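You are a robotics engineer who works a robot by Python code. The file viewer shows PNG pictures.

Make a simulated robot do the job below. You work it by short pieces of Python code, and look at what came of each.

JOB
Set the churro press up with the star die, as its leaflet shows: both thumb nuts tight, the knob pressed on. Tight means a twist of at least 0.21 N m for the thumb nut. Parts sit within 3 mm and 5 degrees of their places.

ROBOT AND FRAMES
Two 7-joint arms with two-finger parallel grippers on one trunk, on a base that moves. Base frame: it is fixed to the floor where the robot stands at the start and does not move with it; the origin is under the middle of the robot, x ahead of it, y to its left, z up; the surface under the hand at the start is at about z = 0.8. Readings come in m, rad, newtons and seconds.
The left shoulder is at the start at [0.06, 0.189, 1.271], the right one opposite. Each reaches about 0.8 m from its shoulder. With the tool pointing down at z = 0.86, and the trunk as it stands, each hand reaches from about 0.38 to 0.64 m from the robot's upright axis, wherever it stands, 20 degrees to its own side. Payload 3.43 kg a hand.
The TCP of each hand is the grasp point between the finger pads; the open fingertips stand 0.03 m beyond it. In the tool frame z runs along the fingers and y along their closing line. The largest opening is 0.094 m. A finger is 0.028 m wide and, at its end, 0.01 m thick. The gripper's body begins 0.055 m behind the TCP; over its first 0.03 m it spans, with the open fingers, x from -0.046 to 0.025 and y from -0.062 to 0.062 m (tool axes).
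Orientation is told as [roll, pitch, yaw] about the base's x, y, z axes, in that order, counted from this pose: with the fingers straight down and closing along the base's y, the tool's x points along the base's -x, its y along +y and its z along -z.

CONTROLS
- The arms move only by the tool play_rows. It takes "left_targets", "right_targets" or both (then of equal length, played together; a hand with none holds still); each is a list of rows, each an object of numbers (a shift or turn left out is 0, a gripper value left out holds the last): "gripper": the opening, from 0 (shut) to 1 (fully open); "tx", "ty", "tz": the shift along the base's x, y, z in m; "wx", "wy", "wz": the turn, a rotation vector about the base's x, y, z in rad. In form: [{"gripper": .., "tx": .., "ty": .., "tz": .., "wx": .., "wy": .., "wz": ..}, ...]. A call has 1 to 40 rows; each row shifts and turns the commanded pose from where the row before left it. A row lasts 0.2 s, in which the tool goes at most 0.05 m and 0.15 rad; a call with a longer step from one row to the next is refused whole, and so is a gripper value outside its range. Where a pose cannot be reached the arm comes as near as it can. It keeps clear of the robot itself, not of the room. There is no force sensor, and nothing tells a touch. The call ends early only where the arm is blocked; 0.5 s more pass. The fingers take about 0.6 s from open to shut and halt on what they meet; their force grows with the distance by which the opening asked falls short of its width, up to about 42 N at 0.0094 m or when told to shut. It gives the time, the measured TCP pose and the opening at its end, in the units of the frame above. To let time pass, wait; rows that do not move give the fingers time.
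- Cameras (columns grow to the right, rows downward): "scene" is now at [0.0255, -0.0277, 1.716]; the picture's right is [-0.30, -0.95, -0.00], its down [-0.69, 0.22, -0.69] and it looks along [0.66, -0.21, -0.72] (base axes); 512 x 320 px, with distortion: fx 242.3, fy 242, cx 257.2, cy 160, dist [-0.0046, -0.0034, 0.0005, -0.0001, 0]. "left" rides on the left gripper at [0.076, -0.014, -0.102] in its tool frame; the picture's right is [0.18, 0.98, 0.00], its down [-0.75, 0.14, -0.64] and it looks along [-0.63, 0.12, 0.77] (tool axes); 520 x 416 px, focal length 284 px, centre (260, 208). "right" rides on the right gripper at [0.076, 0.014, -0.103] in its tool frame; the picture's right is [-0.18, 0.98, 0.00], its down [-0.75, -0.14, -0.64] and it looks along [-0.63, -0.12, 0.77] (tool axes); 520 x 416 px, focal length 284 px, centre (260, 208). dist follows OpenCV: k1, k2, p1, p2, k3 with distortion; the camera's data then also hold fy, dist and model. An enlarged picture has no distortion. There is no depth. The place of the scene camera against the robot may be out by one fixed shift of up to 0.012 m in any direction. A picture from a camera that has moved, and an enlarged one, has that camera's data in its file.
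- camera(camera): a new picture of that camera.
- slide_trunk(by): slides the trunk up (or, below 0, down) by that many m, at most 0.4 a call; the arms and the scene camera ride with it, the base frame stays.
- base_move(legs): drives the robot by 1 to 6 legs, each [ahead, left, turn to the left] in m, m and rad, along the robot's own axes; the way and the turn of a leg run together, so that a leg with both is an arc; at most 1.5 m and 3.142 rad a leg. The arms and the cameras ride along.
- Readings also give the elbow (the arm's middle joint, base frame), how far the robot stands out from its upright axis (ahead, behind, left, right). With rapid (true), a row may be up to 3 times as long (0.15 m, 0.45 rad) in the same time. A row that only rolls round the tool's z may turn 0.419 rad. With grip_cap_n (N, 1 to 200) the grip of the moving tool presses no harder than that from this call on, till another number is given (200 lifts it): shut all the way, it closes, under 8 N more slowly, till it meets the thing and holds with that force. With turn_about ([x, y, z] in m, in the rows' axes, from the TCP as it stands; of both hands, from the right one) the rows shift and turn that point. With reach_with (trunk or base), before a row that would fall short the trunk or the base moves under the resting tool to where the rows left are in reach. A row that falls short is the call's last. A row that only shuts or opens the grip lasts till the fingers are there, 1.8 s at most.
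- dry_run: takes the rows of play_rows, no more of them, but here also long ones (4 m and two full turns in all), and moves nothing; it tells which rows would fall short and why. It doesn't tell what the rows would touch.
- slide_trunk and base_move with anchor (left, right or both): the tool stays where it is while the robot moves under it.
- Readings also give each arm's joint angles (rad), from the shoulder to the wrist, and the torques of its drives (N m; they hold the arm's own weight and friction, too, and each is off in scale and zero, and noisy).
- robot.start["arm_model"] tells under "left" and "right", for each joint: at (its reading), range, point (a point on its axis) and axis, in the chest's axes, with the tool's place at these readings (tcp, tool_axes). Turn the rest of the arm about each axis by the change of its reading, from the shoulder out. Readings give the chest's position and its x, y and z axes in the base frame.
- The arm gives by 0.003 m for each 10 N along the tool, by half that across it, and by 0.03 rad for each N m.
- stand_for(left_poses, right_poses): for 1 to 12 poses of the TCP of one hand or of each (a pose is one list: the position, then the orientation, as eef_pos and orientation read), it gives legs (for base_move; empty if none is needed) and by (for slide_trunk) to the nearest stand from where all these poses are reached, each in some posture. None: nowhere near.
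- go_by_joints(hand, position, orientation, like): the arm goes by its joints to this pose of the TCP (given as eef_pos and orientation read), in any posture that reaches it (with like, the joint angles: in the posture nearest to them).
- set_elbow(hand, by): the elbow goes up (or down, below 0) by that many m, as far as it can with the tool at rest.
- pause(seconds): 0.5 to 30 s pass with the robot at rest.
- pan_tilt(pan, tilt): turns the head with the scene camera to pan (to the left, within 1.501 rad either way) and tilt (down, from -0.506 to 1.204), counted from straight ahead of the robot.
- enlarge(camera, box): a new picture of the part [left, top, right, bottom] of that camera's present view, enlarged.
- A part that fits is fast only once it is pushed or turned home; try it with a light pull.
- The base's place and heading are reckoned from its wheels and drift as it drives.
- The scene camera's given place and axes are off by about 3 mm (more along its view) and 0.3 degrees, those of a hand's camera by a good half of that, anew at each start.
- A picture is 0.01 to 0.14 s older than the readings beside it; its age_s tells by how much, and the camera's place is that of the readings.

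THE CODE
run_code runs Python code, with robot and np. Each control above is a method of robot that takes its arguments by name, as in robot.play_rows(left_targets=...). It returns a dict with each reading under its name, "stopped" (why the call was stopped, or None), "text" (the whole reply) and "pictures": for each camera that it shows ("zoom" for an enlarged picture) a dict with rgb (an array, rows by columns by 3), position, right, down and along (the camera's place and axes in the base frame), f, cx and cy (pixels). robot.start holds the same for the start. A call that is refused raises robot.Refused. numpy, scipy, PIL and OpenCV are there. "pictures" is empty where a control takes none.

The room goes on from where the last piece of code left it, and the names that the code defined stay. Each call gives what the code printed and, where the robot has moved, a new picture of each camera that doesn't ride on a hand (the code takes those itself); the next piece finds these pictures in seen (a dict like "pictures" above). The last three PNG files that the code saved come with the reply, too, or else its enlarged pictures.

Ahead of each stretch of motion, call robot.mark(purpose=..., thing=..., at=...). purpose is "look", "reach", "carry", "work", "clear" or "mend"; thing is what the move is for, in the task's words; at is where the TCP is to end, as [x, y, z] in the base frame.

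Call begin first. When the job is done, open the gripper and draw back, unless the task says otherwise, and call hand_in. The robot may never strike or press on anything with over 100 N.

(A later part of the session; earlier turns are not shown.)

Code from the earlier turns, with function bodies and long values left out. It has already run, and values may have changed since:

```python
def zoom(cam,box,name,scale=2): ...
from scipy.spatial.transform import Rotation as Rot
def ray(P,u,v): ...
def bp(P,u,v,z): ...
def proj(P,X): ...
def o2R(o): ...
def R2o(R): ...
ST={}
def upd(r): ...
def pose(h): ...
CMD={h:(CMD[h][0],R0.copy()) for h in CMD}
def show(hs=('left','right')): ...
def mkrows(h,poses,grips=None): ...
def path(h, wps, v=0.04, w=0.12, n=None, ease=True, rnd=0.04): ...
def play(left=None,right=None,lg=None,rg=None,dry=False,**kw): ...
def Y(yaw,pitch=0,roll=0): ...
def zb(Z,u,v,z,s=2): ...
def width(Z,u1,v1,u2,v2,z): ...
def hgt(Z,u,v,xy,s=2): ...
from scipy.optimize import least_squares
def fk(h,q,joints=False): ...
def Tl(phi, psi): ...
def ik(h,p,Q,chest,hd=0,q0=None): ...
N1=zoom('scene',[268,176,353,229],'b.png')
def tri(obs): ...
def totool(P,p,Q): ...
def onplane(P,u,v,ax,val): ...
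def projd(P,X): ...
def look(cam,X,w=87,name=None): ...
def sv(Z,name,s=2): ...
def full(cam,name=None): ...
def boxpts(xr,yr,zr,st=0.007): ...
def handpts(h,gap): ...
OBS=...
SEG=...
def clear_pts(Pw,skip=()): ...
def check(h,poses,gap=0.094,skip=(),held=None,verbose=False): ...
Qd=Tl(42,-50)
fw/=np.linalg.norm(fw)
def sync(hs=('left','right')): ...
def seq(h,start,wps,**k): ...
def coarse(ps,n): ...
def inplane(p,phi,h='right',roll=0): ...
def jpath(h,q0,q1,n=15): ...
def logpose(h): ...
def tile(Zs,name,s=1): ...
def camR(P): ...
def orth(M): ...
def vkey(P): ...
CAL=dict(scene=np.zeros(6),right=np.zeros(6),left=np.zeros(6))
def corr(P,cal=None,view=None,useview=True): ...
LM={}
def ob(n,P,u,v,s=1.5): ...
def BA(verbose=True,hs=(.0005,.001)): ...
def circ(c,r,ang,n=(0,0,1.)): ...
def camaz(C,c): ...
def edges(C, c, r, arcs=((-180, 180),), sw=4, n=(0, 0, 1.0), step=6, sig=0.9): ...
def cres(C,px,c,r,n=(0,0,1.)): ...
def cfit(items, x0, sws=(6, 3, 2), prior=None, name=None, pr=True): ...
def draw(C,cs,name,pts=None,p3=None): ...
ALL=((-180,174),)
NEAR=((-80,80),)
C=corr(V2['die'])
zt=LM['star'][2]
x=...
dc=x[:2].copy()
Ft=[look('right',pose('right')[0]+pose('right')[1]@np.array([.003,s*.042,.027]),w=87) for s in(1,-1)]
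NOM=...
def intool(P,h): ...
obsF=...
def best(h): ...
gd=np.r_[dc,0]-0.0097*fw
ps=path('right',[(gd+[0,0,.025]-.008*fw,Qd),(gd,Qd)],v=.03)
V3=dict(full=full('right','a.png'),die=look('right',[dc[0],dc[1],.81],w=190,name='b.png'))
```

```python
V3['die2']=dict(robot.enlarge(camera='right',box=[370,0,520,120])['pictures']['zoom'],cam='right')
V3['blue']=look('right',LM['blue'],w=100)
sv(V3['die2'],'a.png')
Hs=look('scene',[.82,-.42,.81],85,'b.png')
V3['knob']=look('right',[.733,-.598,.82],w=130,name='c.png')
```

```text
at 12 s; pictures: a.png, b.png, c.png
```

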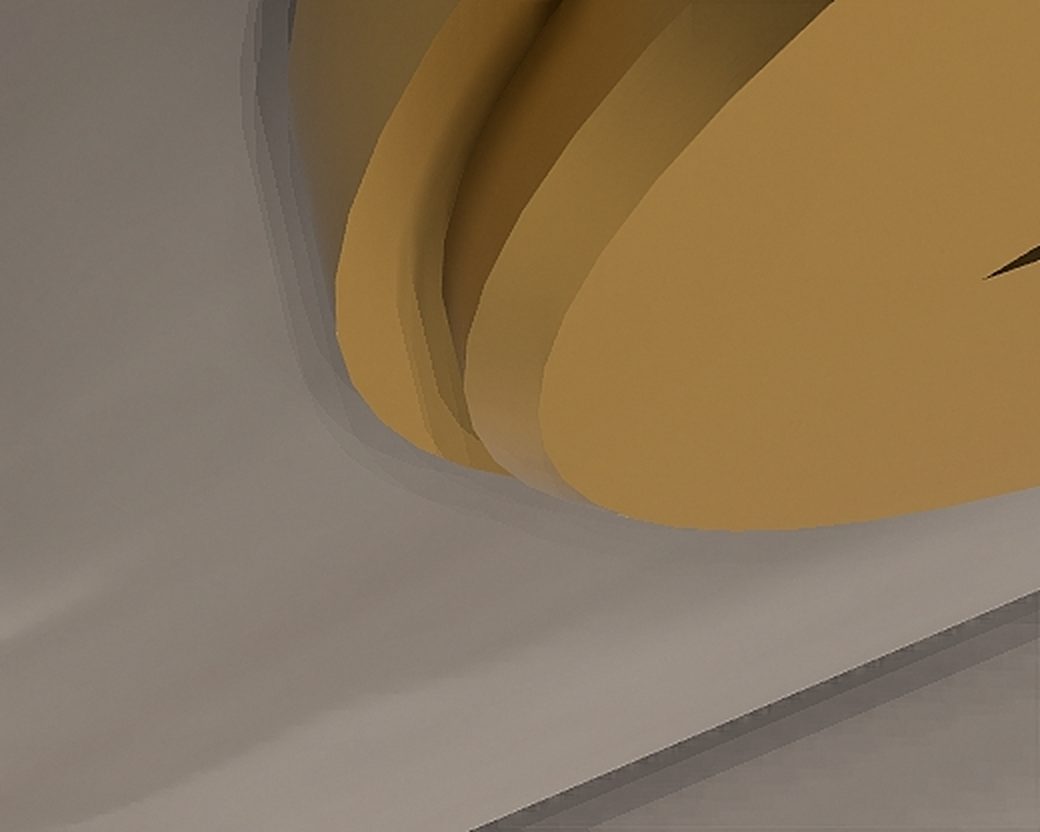

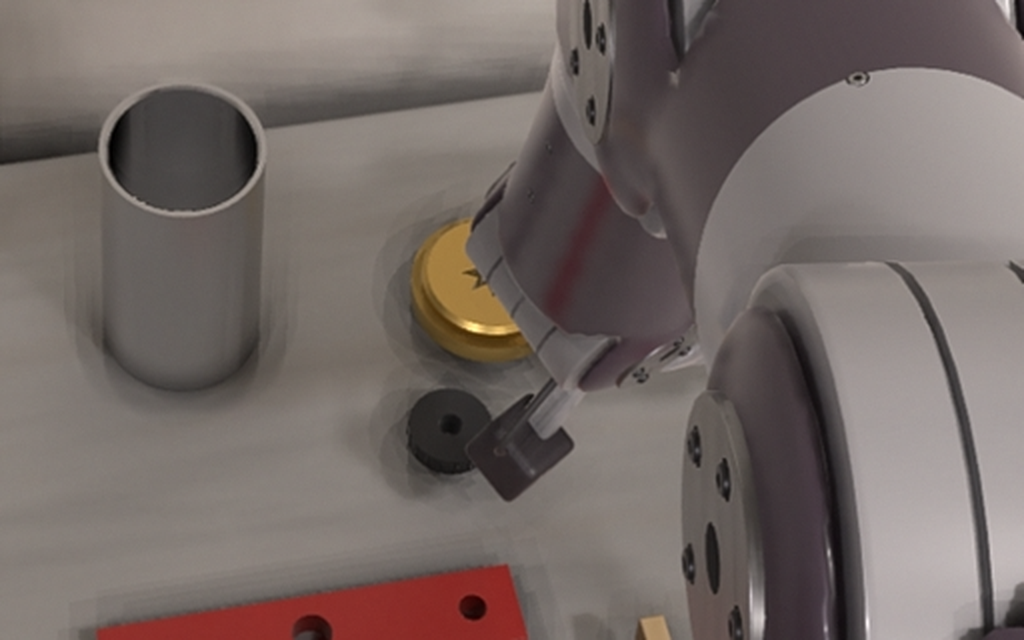

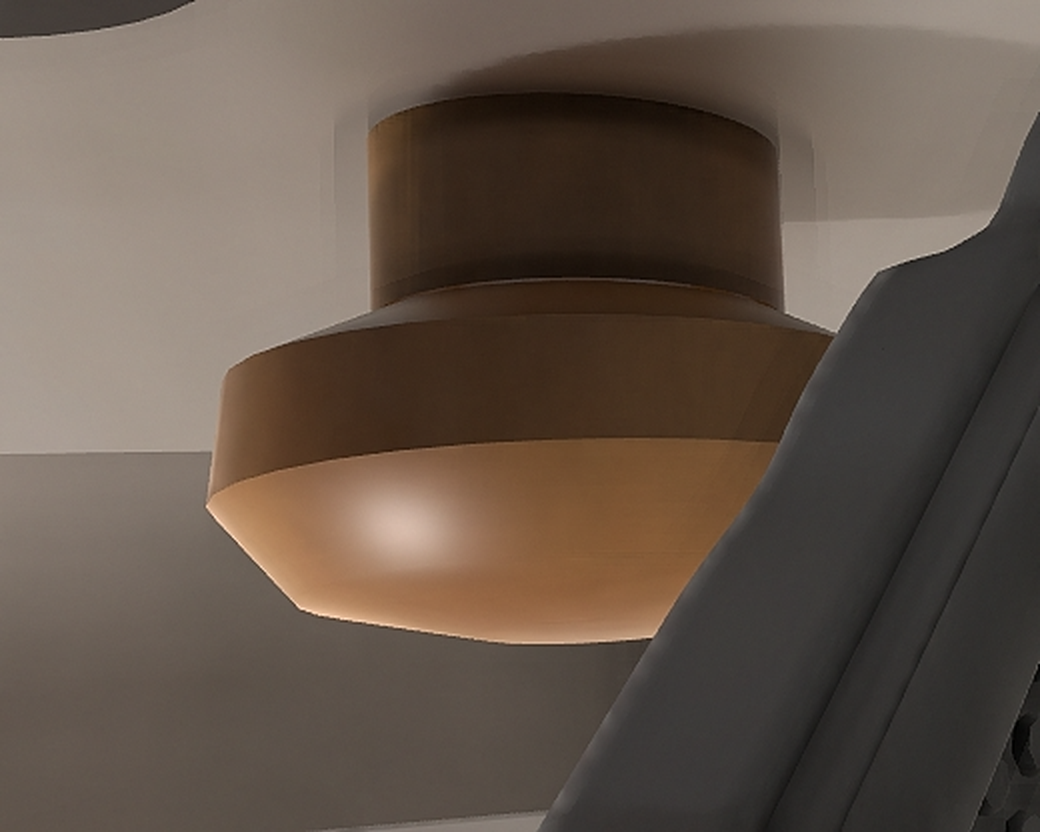

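```python
Ch=corr(Hs); g=zb(Ch,484,274,zt); print(g, 'nut1',zb(Ch,450,424,.812),'was',zb(corr(N1),268,378,.812),'brR',zb(Ch,473,607,.8115),LM['brR'])
C3=corr(V3['die2'])
def dieitems(C,arcs=ALL,arcs2=NEAR): return [(C,lambda x:([x[0],x[1],zt],.0235),arcs),(C,lambda x:([x[0],x[1],zt-.006],.029),arcs2)]
x=cfit(dieitems(Ch,((-150,-10),),((-90,-10),)),g[:2],sws=(4,2),name='a.png')
x=cfit(dieitems(C3,ALL,((-100,100),)),x,sws=(25,12,5,2),name='b.png')
dc2=x.copy(); print(np.linalg.norm(dc2-dc))
print('blue',zb(corr(V3['blue']),520,416,zt))
sv(V3['blue'],'c.png')
```

```text
[ 0.84293722 -0.41606315  0.82042954] nut1 [ 0.79198045 -0.38346782  0.812     ] was [ 0.80125241 -0.43413203  0.812     ] brR [ 0.72306379 -0.36520238  0.8115    ] [ 0.7233427  -0.36512723  0.81146681]
fit [ 0.8411 -0.4162] n [21, 3] med [0.29, 0.91]
fit [ 0.8426 -0.42  ] n [19, 9] med [0.65, 0.24]
0.10482510019825943
blue [ 0.84845893 -0.64764775  0.82042954]
at 12 s; pictures: a.png, b.png, c.png
```

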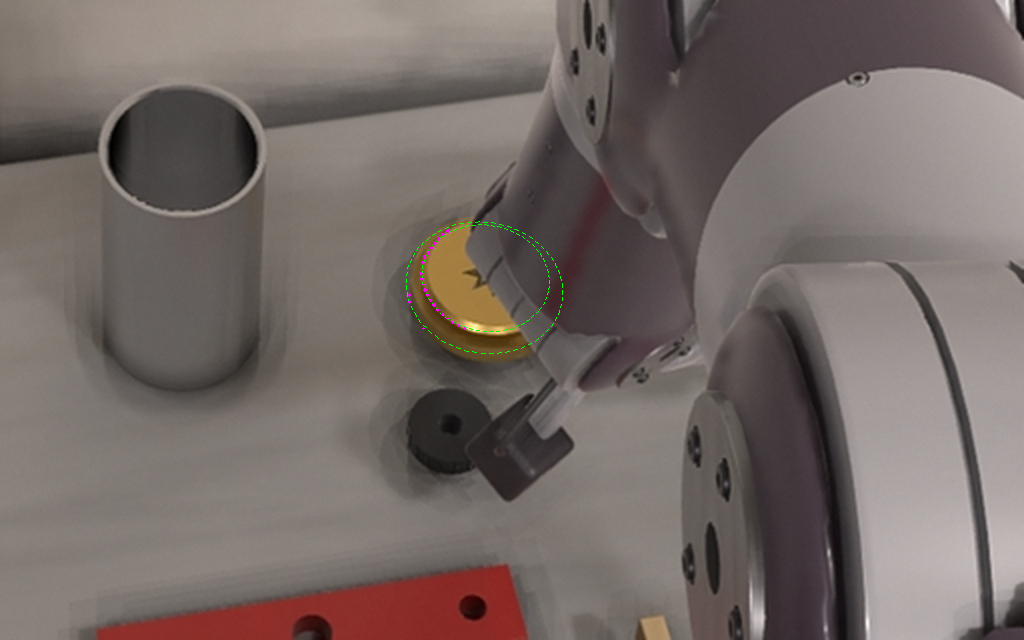

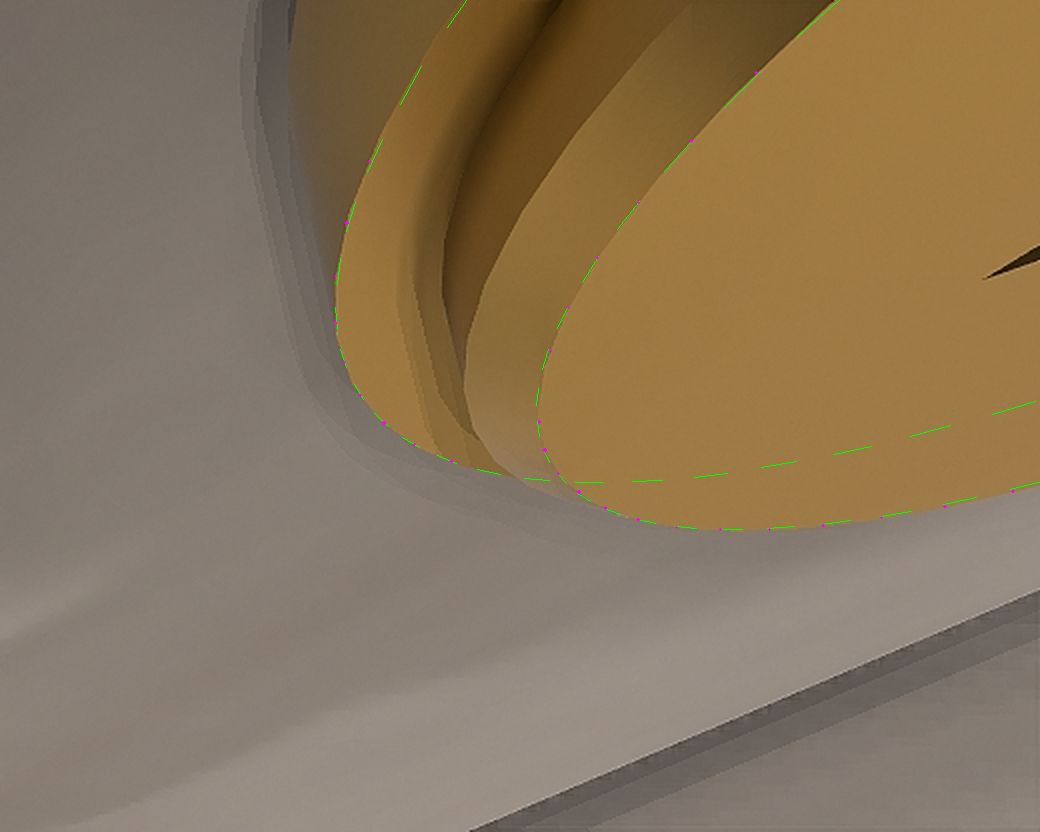

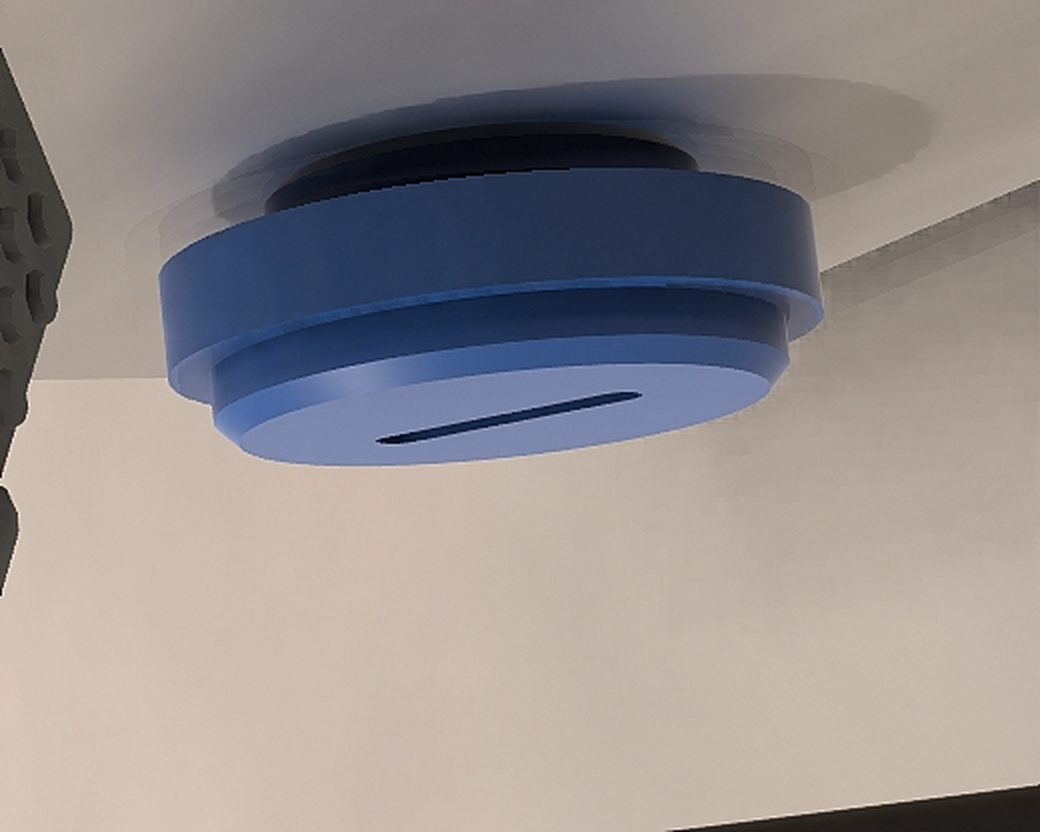

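```python
ob('blue',V3['blue'],509,417,1.5)
BA(); zt=LM['star'][2]
C3=corr(V3['die2']); dc2=cfit(dieitems(C3,ALL,((-100,100),)),dc2,sws=(12,5,2))
OBS.update(nut1=(.792,-.3835,.016,.812),die=(dc2[0],dc2[1],.029,zt))
def diegrasp(psi):
    Q=Tl(42,psi); f=np.array([Q[0,2],Q[1,2],0]);f/=np.linalg.norm(f); g=np.r_[dc2,0]-.0097*f; g[2]=zt-.0154+.0317; return g,Q,f
for psi in(-35,-28,-22,-15,-8,0):
    g,Q,f=diegrasp(psi); print(psi); check('right',[(g,Q)],gap=.08,skip=('table','die'))
```

```text
scene [ 2.3 -5.1 -8.  -2.1 -0.6 -1.8] +- [3.8 2.5 3.  2.1 3.3 2.8]
right [-0.1  0.3  0.9 -4.5 -1.7 -2.6] +- [1.3 1.4 1.3 2.2 2.3 2.3]
left [ 0.  0. -0. -0.  0.  0.] +- [1.5 1.5 1.5 3.  3.  3. ]
 view right [ 0.3501 -0.5773  1.2719] [ 0.1  0.1 -0.1  0.1 -0.2  0.2]
 view right [ 0.6806 -0.3255  1.0737] [-0.  -0.2  0.3 -0.6 -0.2 -0.2]
 view right [ 0.72   -0.3372  0.9658] [-0.6 -0.1 -0.1  0.1  0.3 -0.8]
 view right [ 0.7532 -0.4004  0.8626] [ 0.5  0.2 -0.1  0.2 -0.   0.5]
 view scene [ 0.0245 -0.0266  1.7161] [ 1.   0.6  0.  -0.  -0.  -0.1]
 view scene [ 0.295  -0.1217  1.716 ] [-0. -0. -0.  0.  0.  0.]
blue [ 0.8459 -0.6421  0.8215] [1.3 1.7 1.6]
boltBR [ 0.6345 -0.6164  0.8131] [1.7 1.9 3. ]
boltFL [ 0.5468 -0.4429  0.8137] [1.6 1.8 2.2]
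boltFR [ 0.5249 -0.6014  0.8147] [1.7 1.7 2.7]
brC [ 0.7303 -0.3101  0.8115] [1.8 1.9 2.4]
brR [ 0.7228 -0.3658  0.8116] [1.7 1.8 2.3]
corner [ 0.8943 -0.7392  0.7993] [1.9 3.1 2.4]
nut2 [ 0.7149 -0.5241  0.8126] [1.3 1.6 1.7]
post1 [ 0.5977 -0.4739  1.0365] [1.5 1.6 1.6]
post2 [ 0.5829 -0.5845  1.0364] [1.6 1.4 1.7]
star [ 0.8139 -0.5211  0.8211] [1.3 1.9 1.8]
rms 0.27 []
fit [ 0.8417 -0.4191] n [20, 11] med [0.16, 0.25]
-35
{'finger': (0.016, 'barrel', 0), 'carr': (0.007, 'barrel', 0), 'body': (0.007, 'barrel', 0), 'wrist': (0.022, 'barrel', 0), 'cam': (0.023, 'bridge', 0), 'fore': (0.111, 'barrel', 0)} q end [ 0.09  1.39  0.3   1.22  0.86 -0.56 -0.26]
-28
{'finger': (0.021, 'barrel', 0), 'carr': (0.014, 'barrel', 0), 'body': (0.014, 'barrel', 0), 'wrist': (0.033, 'barrel', 0), 'cam': (0.023, 'bridge', 0), 'fore': (0.116, 'barrel', 0)} q end [ 0.13  1.36  0.35  1.23  0.63 -0.56 -0.17]
-22
{'finger': (0.025, 'barrel', 0), 'carr': (0.018, 'barrel', 0), 'body': (0.018, 'barrel', 0), 'wrist': (0.041, 'barrel', 0), 'cam': (0.023, 'bridge', 0), 'fore': (0.107, 'post1', 0)} q end [ 0.17  1.35  0.36  1.26  0.44 -0.57 -0.11]
-15
{'finger': (0.028, 'barrel', 0), 'carr': (0.021, 'barrel', 0), 'body': (0.021, 'barrel', 0), 'wrist': (0.051, 'barrel', 0), 'cam': (0.02, 'trayB', 0), 'fore': (0.091, 'post1', 0)} q end [ 0.21  1.35  0.35  1.29  0.22 -0.58 -0.05]
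-8
{'finger': (0.03, 'barrel', 0), 'carr': (0.024, 'barrel', 0), 'body': (0.023, 'barrel', 0), 'wrist': (0.057, 'slat', 0), 'cam': (0.019, 'trayB', 0), 'fore': (0.075, 'post1', 0)} q end [ 0.26  1.36  0.31  1.32  0.01 -0.59 -0.  ]
0
{'finger': (0.025, 'nut1', 0), 'carr': (0.029, 'barrel', 0), 'body': (0.027, 'barrel', 0), 'wrist': (0.048, 'post1', 0), 'cam': (0.005, 'slat', 0), 'fore': (0.059, 'post1', 0)} q end [ 0.31  1.39  0.26  1.35 -0.22 -0.59  0.05]
at 12 s; pictures: none, as the robot has not moved
```

```python
gd,Qd2,fw2=diegrasp(-12)
p0=CMD['right'][0]
ps=path('right',[(p0+[-.008,.004,.04],Tl(42,-45)),((p0+gd)/2+[-.015,0,.055],Tl(42,-28)),(gd+[0,0,.04]-.012*fw2,Qd2)],v=.035,w=.11)
print(len(ps)); check('right',ps,gap=.08,skip=('table',)); r=play(right=ps+[(gd,Qd2)],dry=True)
```

```text
9
{'finger': (0.027, 'die', 7), 'carr': (0.025, 'barrel', 8), 'body': (0.036, 'barrel', 8), 'wrist': (0.071, 'slat', 0), 'cam': (0.035, 'slat', 0), 'fore': (0.075, 'post1', 4)} q end [ 0.23  1.16  0.46  1.4   0.13 -0.61 -0.02]
every row is in reach
at 12 s; pictures: scene
```

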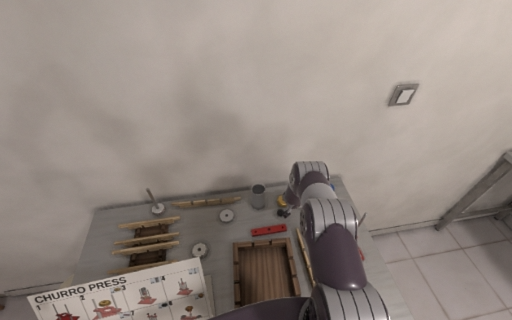

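```python
robot.mark(purpose='mend',thing='star die',at=[float(x) for x in gd])
play(right=ps); show(['right']); logpose('right')
V4=dict(full=full('right','a.png'),die=look('right',[dc2[0],dc2[1],.812],w=170))
C=corr(V4['die'])
def dieall(C,z=None): return [(C,lambda x:([x[0],x[1],x[2]],.0235),ALL),(C,lambda x:([x[0],x[1],x[2]-.002],.0255),NEAR),(C,lambda x:([x[0],x[1],x[2]-.006],.029),((-100,100),)),(C,lambda x:([x[0],x[1],x[2]-.015],.029),((-70,70),))]
x=cfit(dieall(C),[dc2[0],dc2[1],zt],sws=(8,4,2),name='b.png')
```

```text
right [ 0.8212 -0.4119  0.8785] [ 0.003 -0.732 -0.344] gap 0.0799 q [0.225, 1.143, 0.478, 1.388, 0.133, -0.6, -0.021] tq [0.35, -15.98, -8.11, -2.62, -0.21, -0.85, 0.03]
t 15.1 base [0.2711, -0.0945, 0.0] trunk [-0.843, 0.147] stopped None
cam in tool [ 0.0773  0.0135 -0.1017] [-0.6315 -0.1187  0.7663] [-1.838e-01  9.830e-01  7.000e-04] | read-cmd [-0.1 -0.1  1.1] [ 2.4  0.2 -1.6] | fk-read [-0.5  1.1 -0.8]
fit [ 0.8421 -0.4194  0.8204] n [57, 27, 33, 24] med [0.14, 0.12, 0.15, 0.11]
at 15 s; pictures: scene, a.png, b.png
```

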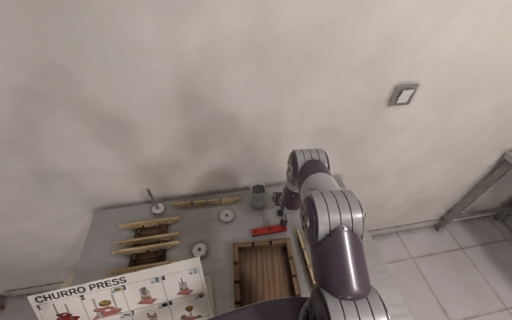

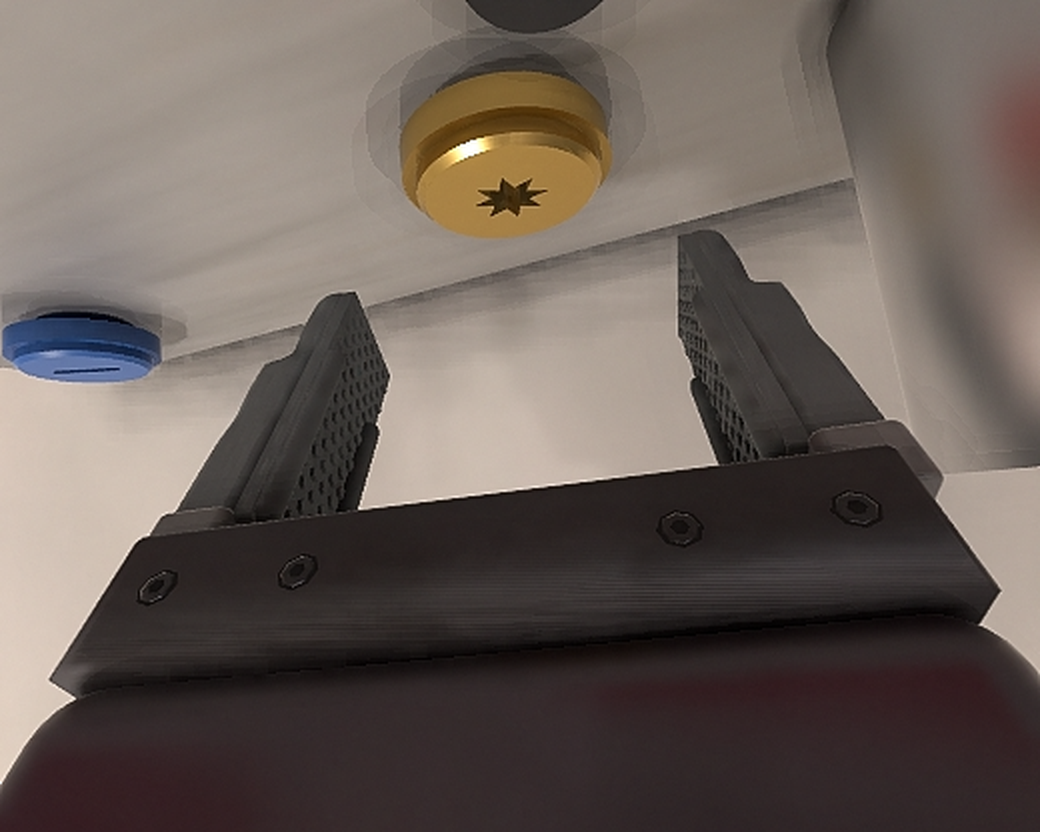

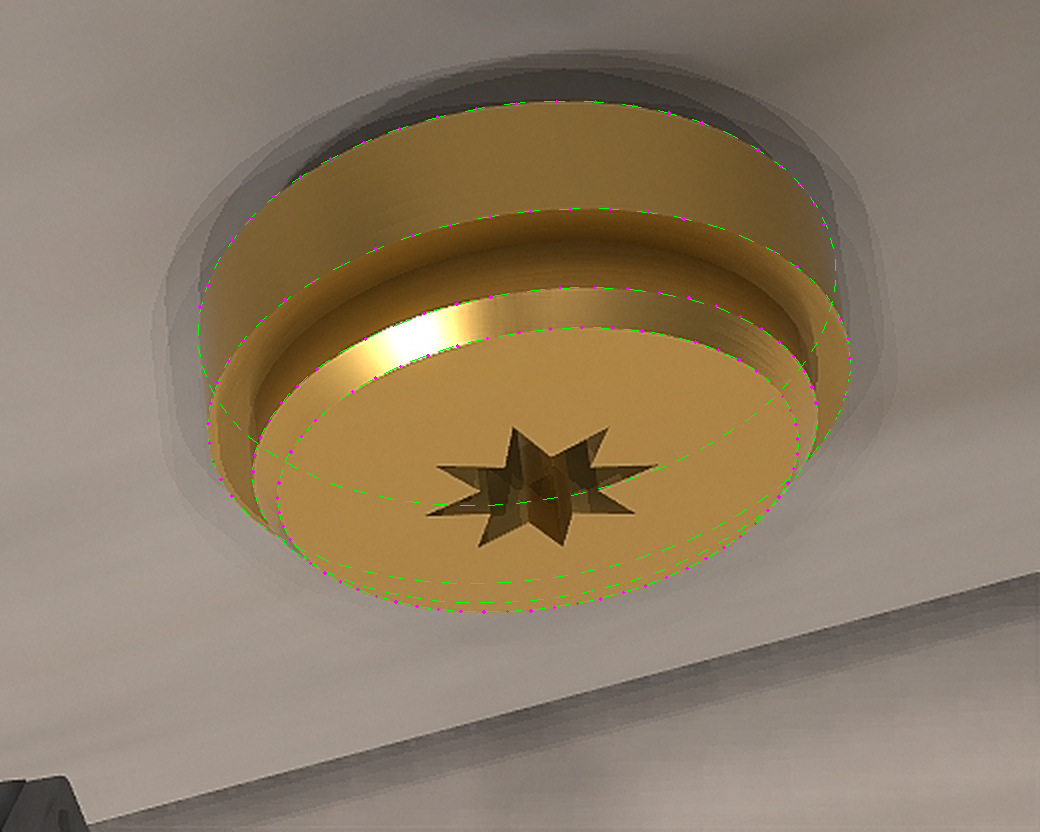

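```python
dc2=x[:2].copy(); zt=0.8206
gd,Qd2,fw2=diegrasp(-12)
robot.mark(purpose='reach',thing='star die',at=[float(v) for v in gd])
ps=path('right',[(gd,Qd2)],n=4)
play(right=ps); show(['right']); logpose('right'); print(best('right')[0]-gd)
V5=dict(full=full('right','a.png'),die=look('right',[dc2[0],dc2[1],.812],w=200))
C=corr(V5['die'])
x=cfit(dieall(C),[dc2[0],dc2[1],zt],sws=(8,4,2),name='b.png')
pb,Qb=best('right'); print('corner',pb+Qb@np.array([.014,0,.03]))
```

```text
right [ 0.8319 -0.416   0.8359] [ 0.003 -0.731 -0.343] gap 0.0799 q [0.23, 1.311, 0.435, 1.225, 0.134, -0.562, -0.03] tq [-0.19, -15.92, -8.24, -3.36, -0.03, -0.71, -0.04]
t 16.3 base [0.2711, -0.0945, 0.0] trunk [-0.843, 0.147] stopped None
cam in tool [ 0.0755  0.0126 -0.101 ] [-0.6316 -0.1188  0.7662] [-1.842e-01  9.829e-01  7.000e-04] | read-cmd [-1.1  0.1 -1. ] [ 2.8  1.2 -0.6] | fk-read [0.4 0.5 0.3]
[-7.65662212e-05 -1.66368897e-03 -1.55063818e-03]
fit [ 0.8427 -0.4198  0.8198] n [59, 23, 34, 24] med [0.17, 0.09, 0.17, 0.14]
corner [ 0.84196159 -0.42092944  0.80366606]
at 16 s; pictures: scene, a.png, b.png
```

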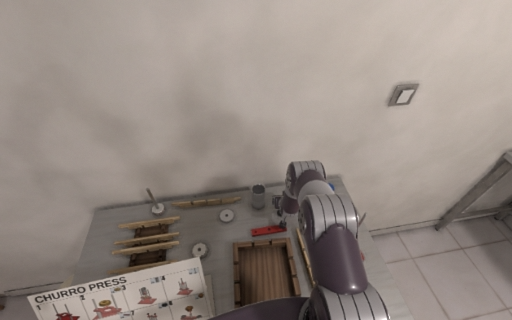

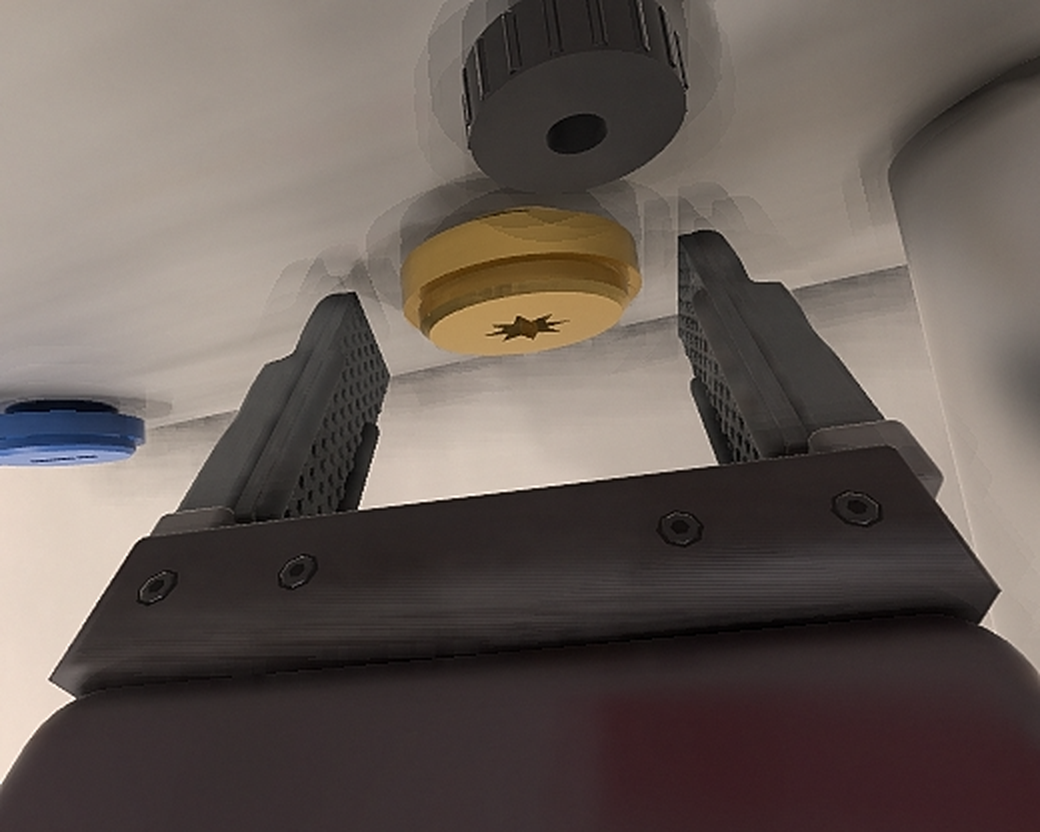

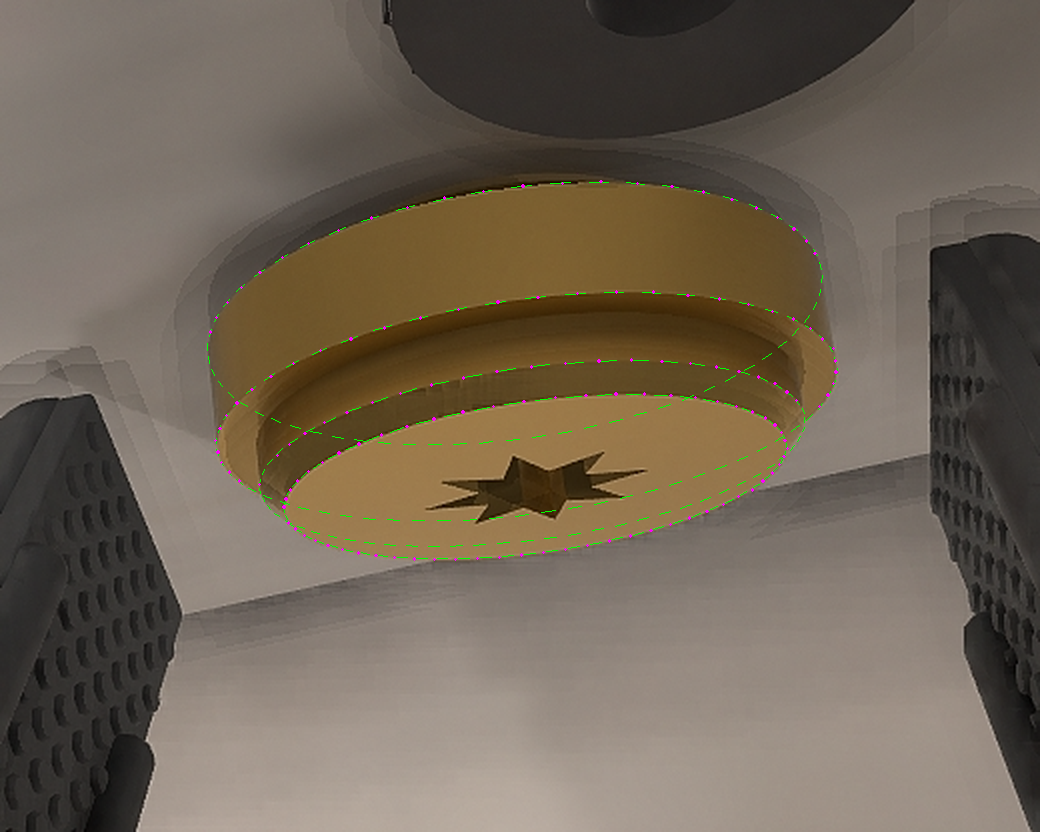

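```python
V5['nut']=look('right',[.792,-.3835,.808],w=160)
def grip(h,g,**kw):
    r=upd(robot.play_rows(**{h+'_targets':[dict(gripper=float(g))]},**kw)); print('gap',ST[h+'_finger_gap'],r['stopped']); return r
grip('right',0.0)
V6=look('right',[dc2[0],dc2[1],.812],w=200)
C=corr(V6); x=cfit(dieall(C),x,sws=(8,4,2),name='b.png')
pb,Qb=best('right'); die_t=Qb.T@(x-pb); print('die top in tool',die_t, 'corner',pb+Qb@np.array([.014,0,.03]))
ringc=(LM['post1']+LM['post2'])/2; pd=LM['post1']-LM['post2']; print(ringc,np.linalg.norm(pd),np.arctan2(-pd[0],pd[1]))
```

```text
gap 0.0573 None
fit [ 0.8404 -0.4201  0.8197] n [57, 26, 32, 24] med [0.12, 0.18, 0.2, 0.06]
die top in tool [ 0.00304743 -0.00029223  0.0181559 ] corner [ 0.84023547 -0.41969978  0.80355611]
[ 0.59028125 -0.52919346  1.03644419] 0.11166396041163641 -0.13271136313854845
at 17 s; pictures: scene, b.png
```

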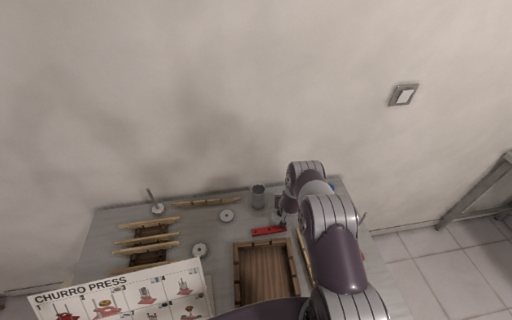

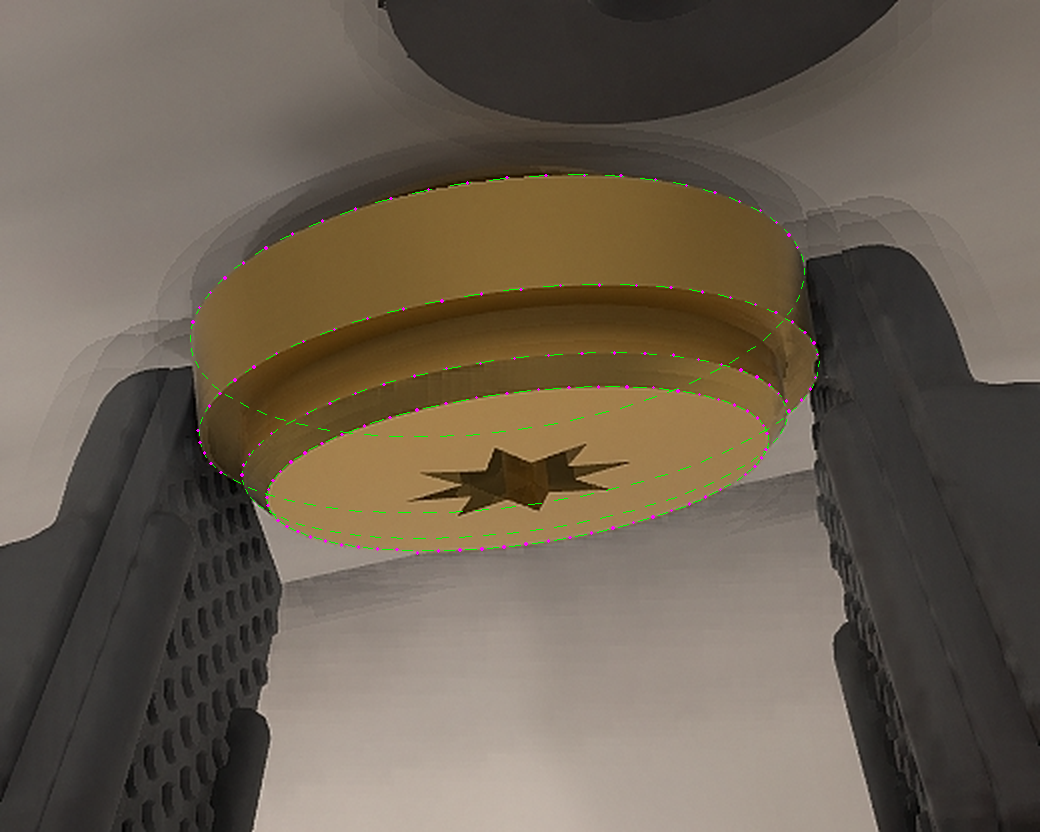

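```python
TH=-0.1327; Qp=Tl(42,0); del OBS['die']
off=Qp@die_t; print(off)
over=np.r_[ringc[:2]-off[:2],1.088]
heldpts=np.vstack([circ([0,0,z],r,np.linspace(0,6.28,30)) for z,r in((0,.025),(-.015,.029),(-.021,.02))])@Qp+die_t
p0=CMD['right'][0]
ps=path('right',[(p0+[-.005,0,.06],Qd2),([.77,-.445,1.02],Tl(42,-9)),([.69,-.49,1.085],Tl(42,-4)),(over,Qp)],v=.04)
print(len(ps)); check('right',ps[2:],gap=.058,held=heldpts)
down=[(over+[0,0,-z],Qp) for z in(.04,.08,.12,.17)]
check('right',down,gap=.058,held=heldpts,skip=('yoke',))
r=play(right=ps+down,dry=True)
```

```text
[ 0.00975842 -0.00159742 -0.01553159]
13
{'finger': (0.022, 'post1', 9), 'carr': (0.057, 'barrel', 0), 'body': (0.063, 'barrel', 0), 'wrist': (0.064, 'post1', 4), 'cam': (0.033, 'post1', 5), 'held': (0.027, 'post1', 9), 'fore': (0.082, 'post1', 0)} q end [ 1.1   0.37  0.42  2.25 -1.07 -0.68  0.13]
{'finger': (0.006, 'post1', 3), 'carr': (0.014, 'post1', 2), 'body': (0.009, 'post2', 3), 'wrist': (0.049, 'post1', 3), 'cam': (0.114, 'post1', 2), 'held': (0.023, 'post2', 3), 'fore': (0.106, 'post2', 3)} q end [ 1.1   0.96  0.53  1.91 -0.78 -0.9  -0.27]
every row is in reach
at 17 s; pictures: scene
```

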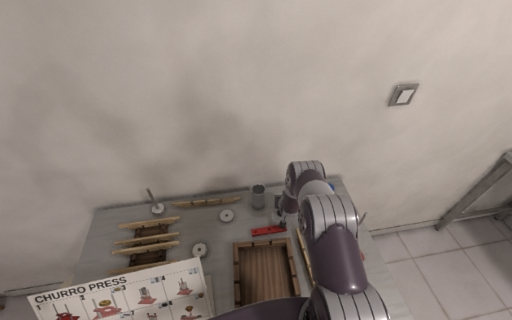

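```python
robot.mark(purpose='carry',thing='star die',at=[float(over[0]),float(over[1]),0.917])
play(right=ps); show(['right']); logpose('right')
V7=dict(full=full('right','a.png'),die=look('right',over+off,w=200),p1=look('right',LM['post1'],name='b.png'),p2=look('right',LM['post2'],name='c.png'))
def inhand_die(Z,name=None):
    T=intool(Z,'right'); n0=Qp.T@np.array([0,0,1.])
    def mk(dz,r): 
        def f(x):
            n=Rot.from_rotvec([0,x[3],0]).apply(n0); n=Rot.from_rotvec(np.cross([0,1,0],n0)*x[4]).apply(n); return (x[:3]+n*dz,r,n)
        return f
    # work in a frame where the die is upright, so that arcs are counted as before
    W=dict(T); 
    for k in('position','right','down','along'): W[k]=Qp@T[k]
    def mk(dz,r):
        def f(x):
            n=np.array([x[3],x[4],1.]);n/=np.linalg.norm(n); return (x[:3]+n*dz,r,n)
        return f
    return cfit([(W,mk(0,.0235),ALL),(W,mk(-.002,.0255),NEAR),(W,mk(-.006,.029),((-80,80),)),(W,mk(-.015,.029),((-70,70),))],np.r_[off,0,0],sws=(8,4,2),name=name)
xh=inhand_die(V7['die']); print(off)
```

```text
right [ 0.581  -0.5288  1.0884] [-0.001 -0.732 -0.131] gap 0.0573 q [1.1, 0.328, 0.483, 2.218, -1.073, -0.675, 0.141] tq [0.09, -10.98, -7.98, -2.8, 0.07, -1.39, -0.02]
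t 20.3 base [0.2711, -0.0945, 0.0] trunk [-0.843, 0.147] stopped None
cam in tool [ 0.0786  0.0146 -0.1025] [-0.6321 -0.1191  0.7657] [-0.1841  0.9829  0.0011] | read-cmd [ 0.5 -1.2  0.4] [-0.6  1.1  1. ] | fk-read [-1.4 -0.8  0.2]
fit [ 0.0099 -0.0016 -0.0156 -0.0031  0.0035] n [60, 25, 25, 22] med [0.06, 0.11, 0.08, 0.07]
[ 0.00975842 -0.00159742 -0.01553159]
at 20 s; pictures: scene, a.png, b.png, c.png
```

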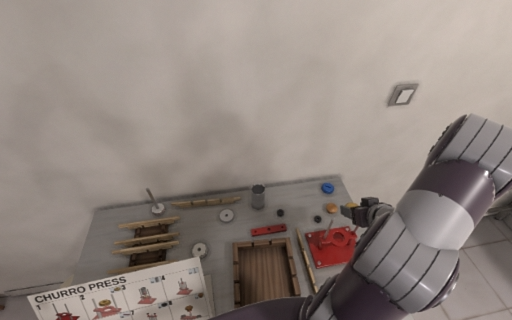

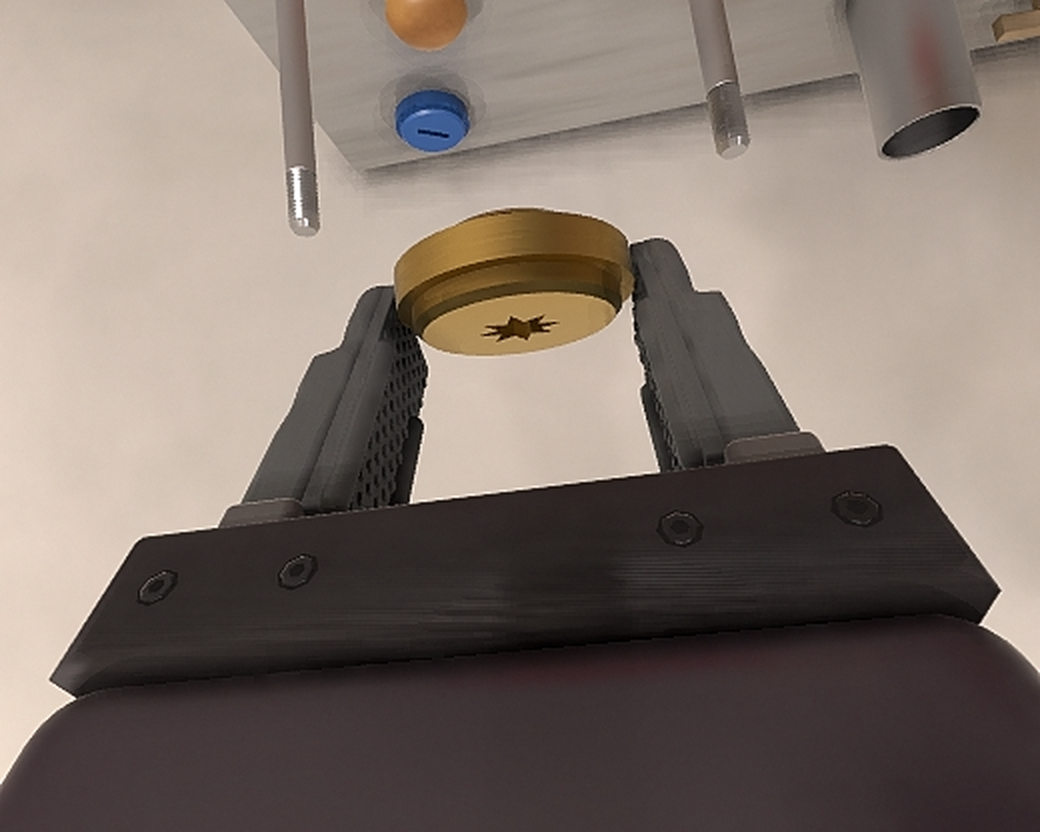

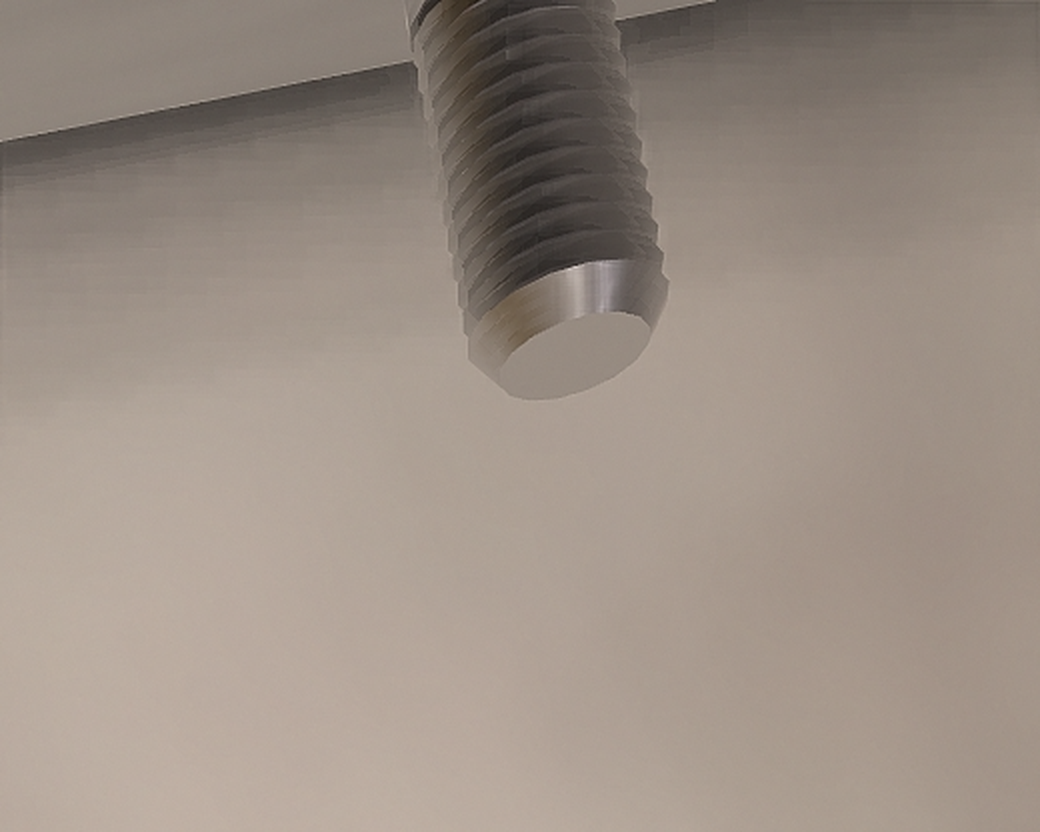

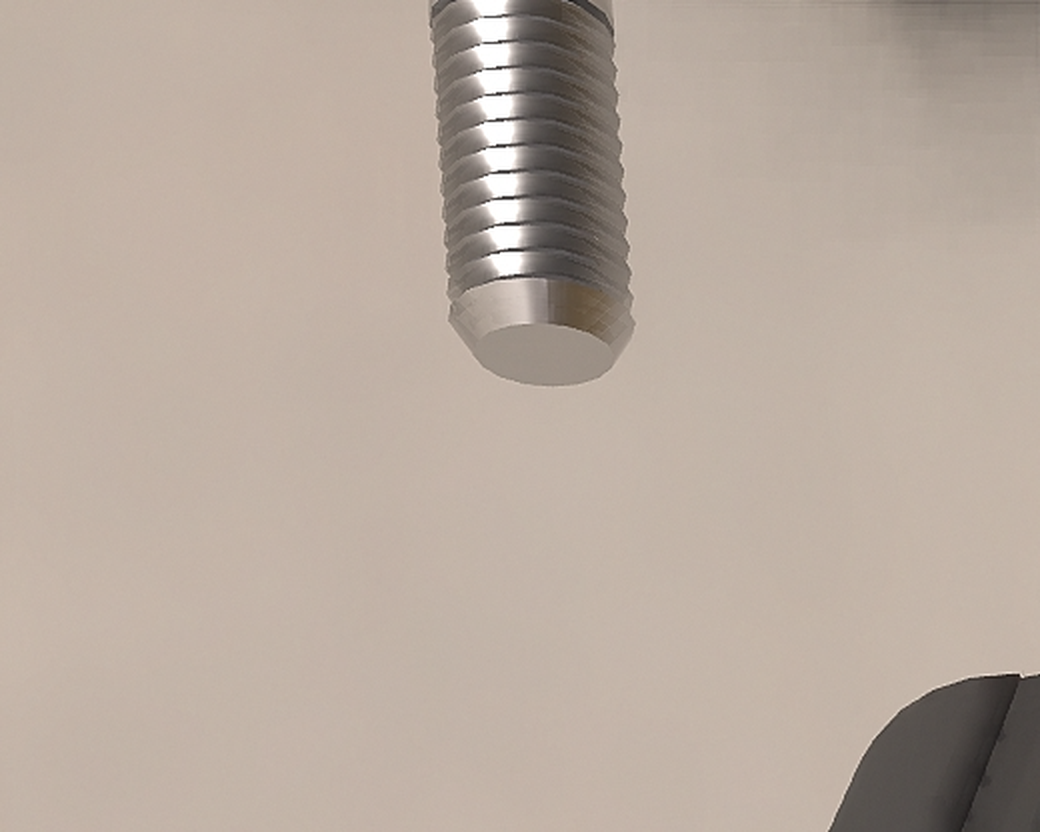

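```python
V7['blue']=look('right',LM['blue'])
def darkc(Z,X,rad=60):
    u,v=proj(corr(Z),X); g=Z['rgb'].astype(float).mean(2); yy,xx=np.mgrid[:g.shape[0],:g.shape[1]]; m=np.hypot(xx+.5-u,yy+.5-v)<rad
    th=(np.percentile(g[m],2)+np.median(g[m]))/2; k=m&(g<th); return 2*(xx[k].mean()+.5),2*(yy[k].mean()+.5)
sv(V7['blue'],'a.png')
ob('post1',V7['p1'],576,356);ob('post2',V7['p2'],546,354)
Cb=corr(V7['blue']); xb=cfit([(Cb,lambda x:([x[0],x[1],.8206],.0235),ALL)],LM['blue'][:2],sws=(8,4,2),name='a.png'); ob('blue',V7['blue'],*(proj(Cb,np.r_[xb,.8206])*2))
BA(hs=(.0009,.001))
def toolpose(P):
    h=P['cam']; T=intool(P,h); Cc=corr(P); Q=camR(Cc)@camR(T).T; return Cc['position']-Q@T['position'],Q
pt,Qt=toolpose(V7['p1']); print('true-cmd',(pt-CMD['right'][0])*1000,'die',pt+Qt@die_t,'ring',(LM['post1']+LM['post2'])/2)
H1=look('scene',[.59,-.529,.885],85)
Cr=corr(H1); rc=(LM['post1']+LM['post2'])/2
xr=cfit([(Cr,lambda x:([rc[0],rc[1],x[0]],x[1]),ALL)],[.885,.0205],sws=(5,3,2),name='b.png')
```

```text
fit [ 0.8464 -0.6414] n [58] med [0.07]
scene [ 0.5 -5.1 -7.8 -2.6  0.8 -2. ] +- [2.9 2.4 2.9 2.1 2.5 2.8]
right [-0.4  0.3  0.7 -3.4 -1.6 -2. ] +- [1.2 1.3 1.1 2.1 2.  2.2]
left [-0.  0. -0. -0.  0.  0.] +- [1.5 1.5 1.5 3.  3.  3. ]
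 view right [ 0.3501 -0.5773  1.2719] [ 0.3  0.4 -0.5 -0.  -0.2  0.3]
 view right [ 0.4571 -0.4976  1.1121] [-0.  -0.6  0.6 -0.  -0.1 -0.2]
 view right [ 0.6806 -0.3255  1.0737] [-0.  -0.3  0.4 -0.3 -0.1 -0.1]
 view right [ 0.72   -0.3372  0.9658] [-0.9  0.1 -0.2  0.1  0.1 -0.3]
 view right [ 0.7532 -0.4004  0.8626] [ 0.7  0.3 -0.4  0.1  0.   0.2]
 view scene [ 0.0245 -0.0266  1.7161] [ 1.   0.9  0.  -0.  -0.  -0.2]
 view scene [ 0.295  -0.1217  1.716 ] [-0. -0. -0.  0.  0.  0.]
blue [ 0.8456 -0.6419  0.821 ] [1.2 1.4 1.7]
boltBR [ 0.6341 -0.6161  0.8126] [1.6 1.6 2.8]
boltFL [ 0.5465 -0.4425  0.8132] [1.4 1.4 2.1]
boltFR [ 0.5245 -0.601   0.8144] [1.5 1.5 2.6]
brC [ 0.7301 -0.3097  0.8109] [1.6 1.6 2.1]
brR [ 0.7226 -0.3654  0.811 ] [1.5 1.5 2. ]
corner [ 0.8942 -0.7392  0.7987] [1.8 3.  2.4]
nut2 [ 0.7144 -0.5237  0.8124] [1.2 1.4 1.7]
post1 [ 0.5979 -0.4735  1.0357] [1.2 1.3 1.4]
post2 [ 0.5831 -0.5844  1.0354] [1.2 1.2 1.5]
star [ 0.8134 -0.5206  0.8209] [1.2 1.6 1.8]
rms 0.26 []
true-cmd [-1.17834889 -0.96538676 -0.43035006] die [ 0.58909259 -0.53017766  1.07203353] ring [ 0.59047636 -0.52892486  1.03554675]
fit [0.8838 0.0197] n [53] med [0.2]
at 20 s; pictures: a.png, b.png
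```

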